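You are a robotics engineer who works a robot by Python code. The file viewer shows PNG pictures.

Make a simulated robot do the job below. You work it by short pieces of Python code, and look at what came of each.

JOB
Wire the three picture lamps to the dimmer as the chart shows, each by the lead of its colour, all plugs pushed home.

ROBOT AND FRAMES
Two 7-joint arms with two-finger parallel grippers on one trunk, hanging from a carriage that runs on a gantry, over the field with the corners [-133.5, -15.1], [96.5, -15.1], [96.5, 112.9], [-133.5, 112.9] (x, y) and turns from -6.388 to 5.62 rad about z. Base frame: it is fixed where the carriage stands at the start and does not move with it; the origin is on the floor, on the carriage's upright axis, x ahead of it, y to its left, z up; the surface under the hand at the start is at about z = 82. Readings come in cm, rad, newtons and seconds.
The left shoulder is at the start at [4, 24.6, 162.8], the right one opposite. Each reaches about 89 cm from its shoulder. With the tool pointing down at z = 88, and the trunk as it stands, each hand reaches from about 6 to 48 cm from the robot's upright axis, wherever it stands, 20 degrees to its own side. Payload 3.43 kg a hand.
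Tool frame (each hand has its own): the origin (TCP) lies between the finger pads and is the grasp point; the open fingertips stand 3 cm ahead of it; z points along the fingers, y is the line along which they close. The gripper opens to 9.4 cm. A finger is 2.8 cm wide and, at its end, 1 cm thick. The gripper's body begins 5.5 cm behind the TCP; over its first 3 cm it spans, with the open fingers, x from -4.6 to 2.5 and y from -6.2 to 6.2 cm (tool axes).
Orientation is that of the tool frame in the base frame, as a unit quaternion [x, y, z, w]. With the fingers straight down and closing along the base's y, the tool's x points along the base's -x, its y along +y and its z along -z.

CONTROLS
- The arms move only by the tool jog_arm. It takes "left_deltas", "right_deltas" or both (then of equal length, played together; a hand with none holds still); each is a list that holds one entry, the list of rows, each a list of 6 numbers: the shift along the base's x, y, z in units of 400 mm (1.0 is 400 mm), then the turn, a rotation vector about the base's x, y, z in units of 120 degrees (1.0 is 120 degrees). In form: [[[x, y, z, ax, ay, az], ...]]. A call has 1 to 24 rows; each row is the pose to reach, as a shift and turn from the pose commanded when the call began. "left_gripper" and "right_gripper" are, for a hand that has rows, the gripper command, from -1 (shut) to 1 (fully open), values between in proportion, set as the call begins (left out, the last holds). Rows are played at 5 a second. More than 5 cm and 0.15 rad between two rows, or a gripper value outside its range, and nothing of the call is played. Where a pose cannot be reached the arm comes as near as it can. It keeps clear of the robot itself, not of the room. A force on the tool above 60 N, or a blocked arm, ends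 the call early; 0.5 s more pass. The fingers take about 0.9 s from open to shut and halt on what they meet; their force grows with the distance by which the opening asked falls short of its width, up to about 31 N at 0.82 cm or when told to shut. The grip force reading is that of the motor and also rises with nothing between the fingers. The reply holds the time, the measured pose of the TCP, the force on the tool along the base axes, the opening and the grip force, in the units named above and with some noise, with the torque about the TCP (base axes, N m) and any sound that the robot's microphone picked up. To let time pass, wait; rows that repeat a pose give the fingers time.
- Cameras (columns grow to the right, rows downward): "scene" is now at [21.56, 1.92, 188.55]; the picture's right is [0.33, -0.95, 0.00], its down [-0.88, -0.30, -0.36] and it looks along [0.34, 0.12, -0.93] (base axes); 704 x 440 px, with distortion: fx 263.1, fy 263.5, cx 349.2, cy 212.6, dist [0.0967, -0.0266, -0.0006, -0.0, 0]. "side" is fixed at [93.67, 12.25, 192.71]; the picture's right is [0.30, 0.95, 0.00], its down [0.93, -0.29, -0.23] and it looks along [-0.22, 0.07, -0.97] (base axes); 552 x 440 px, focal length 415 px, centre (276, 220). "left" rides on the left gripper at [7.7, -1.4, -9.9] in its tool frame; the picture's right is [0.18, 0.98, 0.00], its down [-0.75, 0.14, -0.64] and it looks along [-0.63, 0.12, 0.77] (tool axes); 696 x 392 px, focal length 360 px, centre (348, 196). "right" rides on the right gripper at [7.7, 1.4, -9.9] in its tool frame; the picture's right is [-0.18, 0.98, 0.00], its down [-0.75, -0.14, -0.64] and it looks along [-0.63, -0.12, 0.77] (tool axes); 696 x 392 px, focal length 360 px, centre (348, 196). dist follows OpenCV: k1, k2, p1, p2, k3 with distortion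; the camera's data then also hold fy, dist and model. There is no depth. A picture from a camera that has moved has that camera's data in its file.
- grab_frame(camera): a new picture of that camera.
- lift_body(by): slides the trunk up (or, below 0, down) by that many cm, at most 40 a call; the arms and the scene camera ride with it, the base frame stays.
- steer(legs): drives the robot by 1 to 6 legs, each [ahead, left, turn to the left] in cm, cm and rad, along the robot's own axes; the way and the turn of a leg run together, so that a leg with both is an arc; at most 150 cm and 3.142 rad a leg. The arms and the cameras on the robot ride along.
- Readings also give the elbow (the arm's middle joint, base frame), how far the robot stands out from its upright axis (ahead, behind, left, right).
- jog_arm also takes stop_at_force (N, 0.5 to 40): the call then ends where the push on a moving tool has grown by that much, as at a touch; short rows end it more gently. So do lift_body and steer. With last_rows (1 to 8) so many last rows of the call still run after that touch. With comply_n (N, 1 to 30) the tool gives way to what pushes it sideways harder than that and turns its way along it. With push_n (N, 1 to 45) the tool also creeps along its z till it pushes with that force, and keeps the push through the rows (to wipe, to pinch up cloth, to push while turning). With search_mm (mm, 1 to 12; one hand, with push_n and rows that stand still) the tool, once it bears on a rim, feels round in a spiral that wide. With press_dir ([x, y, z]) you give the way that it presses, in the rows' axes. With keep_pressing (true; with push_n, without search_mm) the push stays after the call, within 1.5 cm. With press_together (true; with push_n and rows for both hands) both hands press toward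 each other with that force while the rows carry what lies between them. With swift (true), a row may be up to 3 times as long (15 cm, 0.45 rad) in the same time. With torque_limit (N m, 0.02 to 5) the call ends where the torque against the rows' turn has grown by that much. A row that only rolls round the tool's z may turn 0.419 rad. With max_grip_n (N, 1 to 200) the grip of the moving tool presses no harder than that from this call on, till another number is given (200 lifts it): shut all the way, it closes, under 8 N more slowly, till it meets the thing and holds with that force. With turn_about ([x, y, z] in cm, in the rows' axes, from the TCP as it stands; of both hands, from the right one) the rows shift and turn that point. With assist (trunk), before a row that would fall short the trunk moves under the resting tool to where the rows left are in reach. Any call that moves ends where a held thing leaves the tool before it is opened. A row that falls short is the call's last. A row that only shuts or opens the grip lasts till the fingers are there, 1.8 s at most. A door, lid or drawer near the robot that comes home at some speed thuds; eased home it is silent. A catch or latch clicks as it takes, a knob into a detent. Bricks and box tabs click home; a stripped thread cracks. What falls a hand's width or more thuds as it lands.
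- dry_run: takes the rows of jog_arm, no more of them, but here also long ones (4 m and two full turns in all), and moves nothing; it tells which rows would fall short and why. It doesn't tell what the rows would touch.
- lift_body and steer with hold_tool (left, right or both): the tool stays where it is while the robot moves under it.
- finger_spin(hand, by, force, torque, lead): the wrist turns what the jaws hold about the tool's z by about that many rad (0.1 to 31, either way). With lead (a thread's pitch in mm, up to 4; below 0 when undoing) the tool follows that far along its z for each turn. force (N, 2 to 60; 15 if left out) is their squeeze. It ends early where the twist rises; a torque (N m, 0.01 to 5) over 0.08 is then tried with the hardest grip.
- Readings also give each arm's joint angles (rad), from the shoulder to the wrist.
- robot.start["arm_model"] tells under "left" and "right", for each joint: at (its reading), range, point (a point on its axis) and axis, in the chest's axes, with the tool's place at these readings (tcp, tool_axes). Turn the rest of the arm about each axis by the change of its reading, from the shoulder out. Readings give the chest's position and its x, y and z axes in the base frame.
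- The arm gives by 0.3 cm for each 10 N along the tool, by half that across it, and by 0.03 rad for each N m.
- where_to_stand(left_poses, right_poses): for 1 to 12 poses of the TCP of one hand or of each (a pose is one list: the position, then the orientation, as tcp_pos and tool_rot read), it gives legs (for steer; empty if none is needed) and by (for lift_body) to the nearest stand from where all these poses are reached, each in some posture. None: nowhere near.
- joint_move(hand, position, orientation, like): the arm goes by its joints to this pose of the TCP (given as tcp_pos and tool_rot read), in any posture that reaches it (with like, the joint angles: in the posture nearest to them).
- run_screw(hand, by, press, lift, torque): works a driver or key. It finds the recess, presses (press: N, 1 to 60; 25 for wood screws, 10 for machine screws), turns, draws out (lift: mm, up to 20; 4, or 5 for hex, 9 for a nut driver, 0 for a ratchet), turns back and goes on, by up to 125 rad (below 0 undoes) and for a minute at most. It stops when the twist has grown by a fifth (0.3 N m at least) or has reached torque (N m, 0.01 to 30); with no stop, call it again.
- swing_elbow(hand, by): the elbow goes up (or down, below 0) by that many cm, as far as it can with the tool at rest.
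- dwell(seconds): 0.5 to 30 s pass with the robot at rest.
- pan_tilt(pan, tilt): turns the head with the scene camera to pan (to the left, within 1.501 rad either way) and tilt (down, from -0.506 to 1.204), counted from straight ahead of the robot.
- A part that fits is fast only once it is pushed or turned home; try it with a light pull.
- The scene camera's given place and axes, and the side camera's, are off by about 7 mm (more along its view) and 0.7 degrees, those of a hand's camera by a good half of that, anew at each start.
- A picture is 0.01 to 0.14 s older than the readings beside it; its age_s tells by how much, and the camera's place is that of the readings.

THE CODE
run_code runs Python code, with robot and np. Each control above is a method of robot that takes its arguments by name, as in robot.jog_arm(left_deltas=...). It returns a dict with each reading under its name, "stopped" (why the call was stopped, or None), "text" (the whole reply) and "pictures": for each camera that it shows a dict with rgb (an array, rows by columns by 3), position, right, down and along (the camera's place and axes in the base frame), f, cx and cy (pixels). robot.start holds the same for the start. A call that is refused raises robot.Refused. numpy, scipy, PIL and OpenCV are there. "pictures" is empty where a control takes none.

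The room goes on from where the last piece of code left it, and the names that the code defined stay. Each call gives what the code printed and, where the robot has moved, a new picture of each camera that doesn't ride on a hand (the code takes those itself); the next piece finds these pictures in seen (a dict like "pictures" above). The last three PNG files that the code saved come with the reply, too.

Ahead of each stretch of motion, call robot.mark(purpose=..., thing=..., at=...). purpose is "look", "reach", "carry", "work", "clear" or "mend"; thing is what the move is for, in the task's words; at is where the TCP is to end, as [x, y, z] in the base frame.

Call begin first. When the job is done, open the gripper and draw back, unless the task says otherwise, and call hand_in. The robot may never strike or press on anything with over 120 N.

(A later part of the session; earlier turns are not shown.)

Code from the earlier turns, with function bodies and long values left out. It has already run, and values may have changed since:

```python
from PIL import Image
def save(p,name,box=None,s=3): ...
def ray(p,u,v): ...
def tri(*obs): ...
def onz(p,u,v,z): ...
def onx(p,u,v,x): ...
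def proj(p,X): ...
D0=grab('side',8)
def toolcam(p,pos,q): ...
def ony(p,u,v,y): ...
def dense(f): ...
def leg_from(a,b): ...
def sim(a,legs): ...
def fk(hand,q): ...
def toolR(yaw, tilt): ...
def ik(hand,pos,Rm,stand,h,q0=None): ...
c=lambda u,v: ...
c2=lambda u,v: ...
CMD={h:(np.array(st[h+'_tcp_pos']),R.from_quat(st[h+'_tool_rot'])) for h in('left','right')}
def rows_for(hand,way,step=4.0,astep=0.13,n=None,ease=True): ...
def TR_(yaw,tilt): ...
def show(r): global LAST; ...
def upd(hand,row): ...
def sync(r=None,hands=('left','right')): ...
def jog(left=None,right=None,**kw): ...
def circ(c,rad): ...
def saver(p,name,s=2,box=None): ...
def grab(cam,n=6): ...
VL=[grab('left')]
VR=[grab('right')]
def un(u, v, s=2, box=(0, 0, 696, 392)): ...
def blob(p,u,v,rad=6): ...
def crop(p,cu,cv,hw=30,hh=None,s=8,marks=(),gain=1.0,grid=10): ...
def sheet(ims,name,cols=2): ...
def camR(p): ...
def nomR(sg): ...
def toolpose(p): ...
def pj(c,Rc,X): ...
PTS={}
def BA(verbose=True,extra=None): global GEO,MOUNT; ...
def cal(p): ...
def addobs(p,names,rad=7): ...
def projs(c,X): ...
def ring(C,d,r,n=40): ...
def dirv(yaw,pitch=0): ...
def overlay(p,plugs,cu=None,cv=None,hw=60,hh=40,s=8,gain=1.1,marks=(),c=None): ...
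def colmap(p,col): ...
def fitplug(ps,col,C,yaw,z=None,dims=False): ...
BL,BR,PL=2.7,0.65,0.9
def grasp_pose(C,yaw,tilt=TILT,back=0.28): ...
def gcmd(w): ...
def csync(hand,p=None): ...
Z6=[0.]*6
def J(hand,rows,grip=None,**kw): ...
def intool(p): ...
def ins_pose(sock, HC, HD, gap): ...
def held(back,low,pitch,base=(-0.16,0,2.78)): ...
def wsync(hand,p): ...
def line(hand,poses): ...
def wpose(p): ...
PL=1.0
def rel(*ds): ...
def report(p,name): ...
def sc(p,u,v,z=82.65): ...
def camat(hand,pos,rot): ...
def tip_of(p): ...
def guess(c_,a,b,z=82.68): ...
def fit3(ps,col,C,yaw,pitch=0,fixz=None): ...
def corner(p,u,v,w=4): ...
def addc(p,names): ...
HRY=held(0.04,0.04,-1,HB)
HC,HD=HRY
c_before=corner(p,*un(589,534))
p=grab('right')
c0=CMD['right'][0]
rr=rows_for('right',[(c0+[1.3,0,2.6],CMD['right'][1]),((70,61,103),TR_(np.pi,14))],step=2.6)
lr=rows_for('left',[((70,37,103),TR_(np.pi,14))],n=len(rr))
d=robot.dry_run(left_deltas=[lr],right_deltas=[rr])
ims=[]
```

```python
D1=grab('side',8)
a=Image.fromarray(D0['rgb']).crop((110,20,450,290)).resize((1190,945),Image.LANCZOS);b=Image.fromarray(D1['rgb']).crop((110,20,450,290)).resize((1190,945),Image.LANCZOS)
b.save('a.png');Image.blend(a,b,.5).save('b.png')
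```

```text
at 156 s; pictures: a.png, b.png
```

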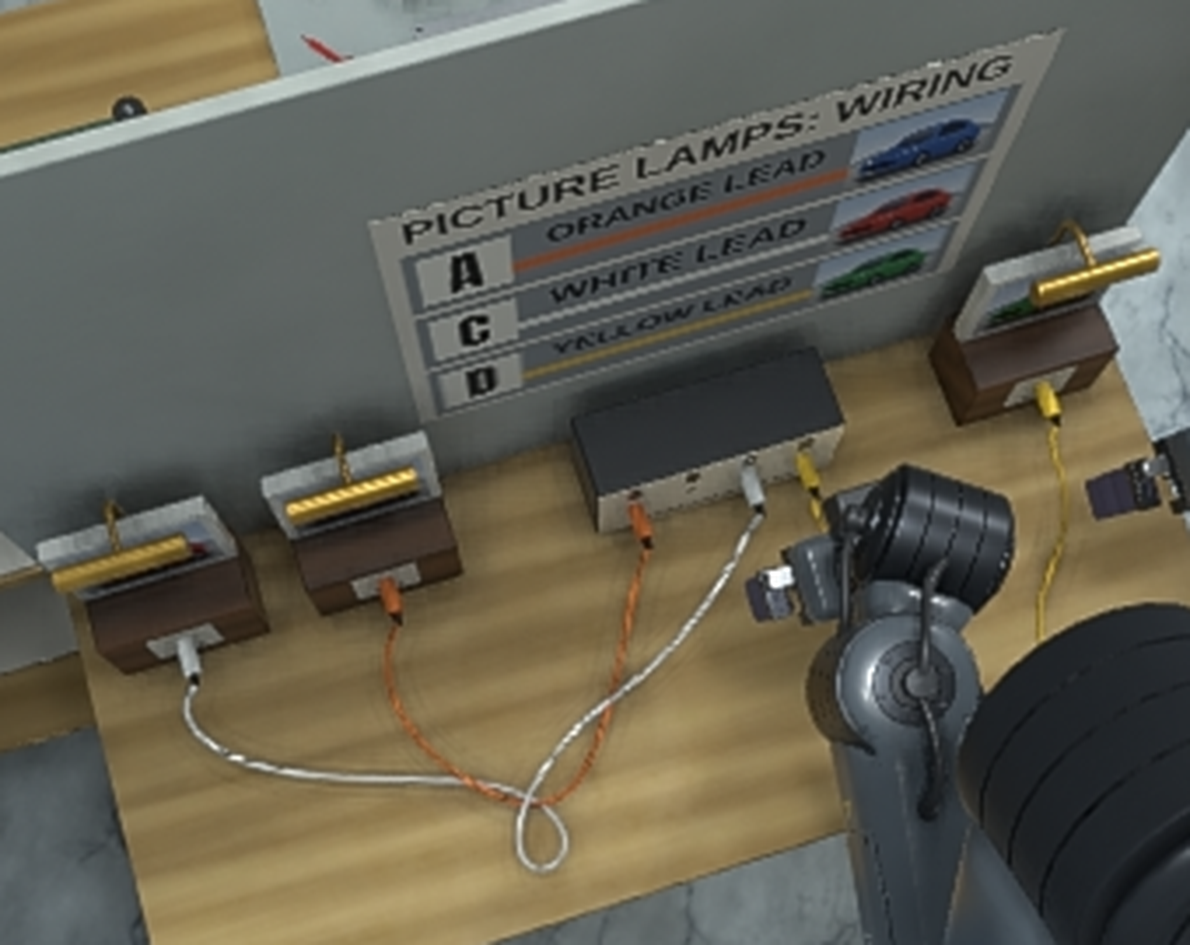

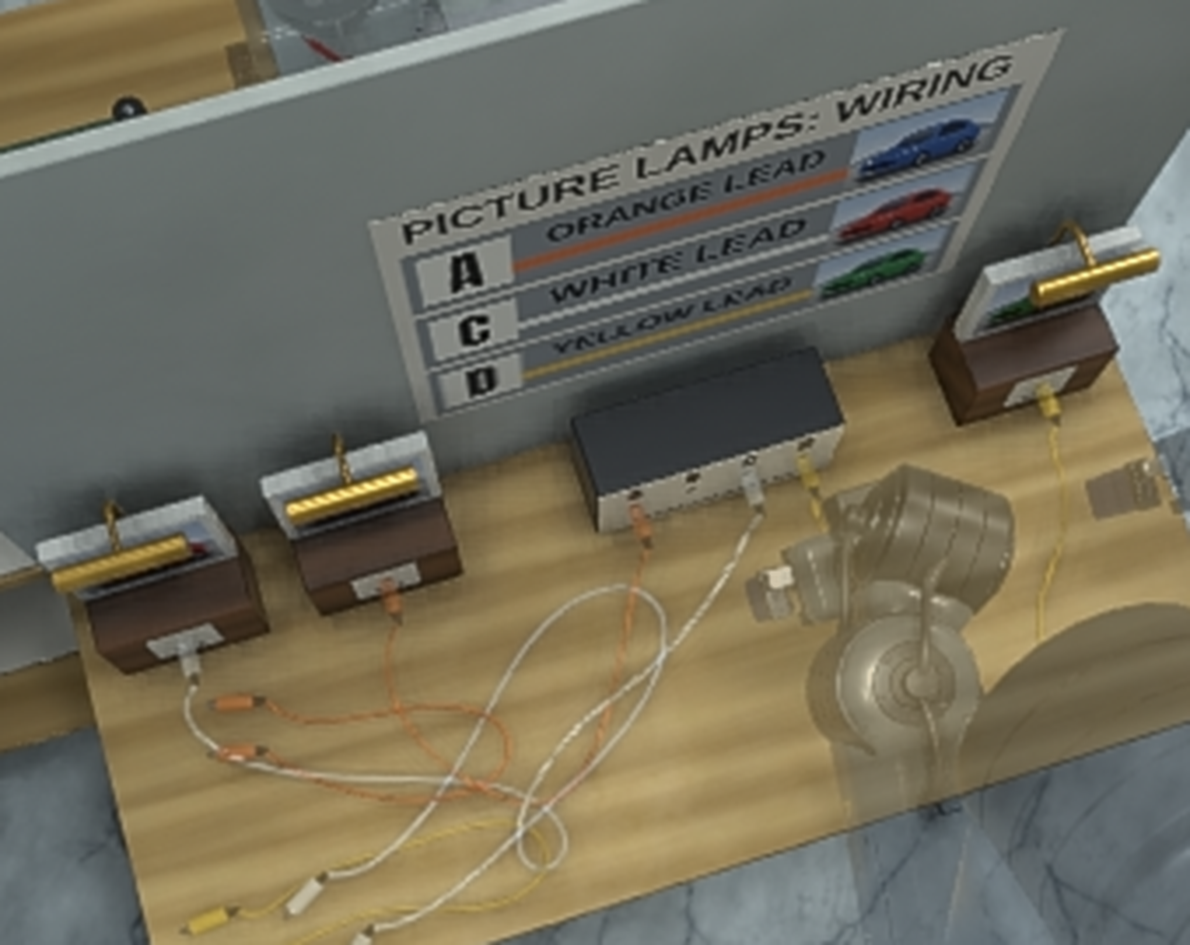

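Request:
hand_in()

```text
Handed in.
```

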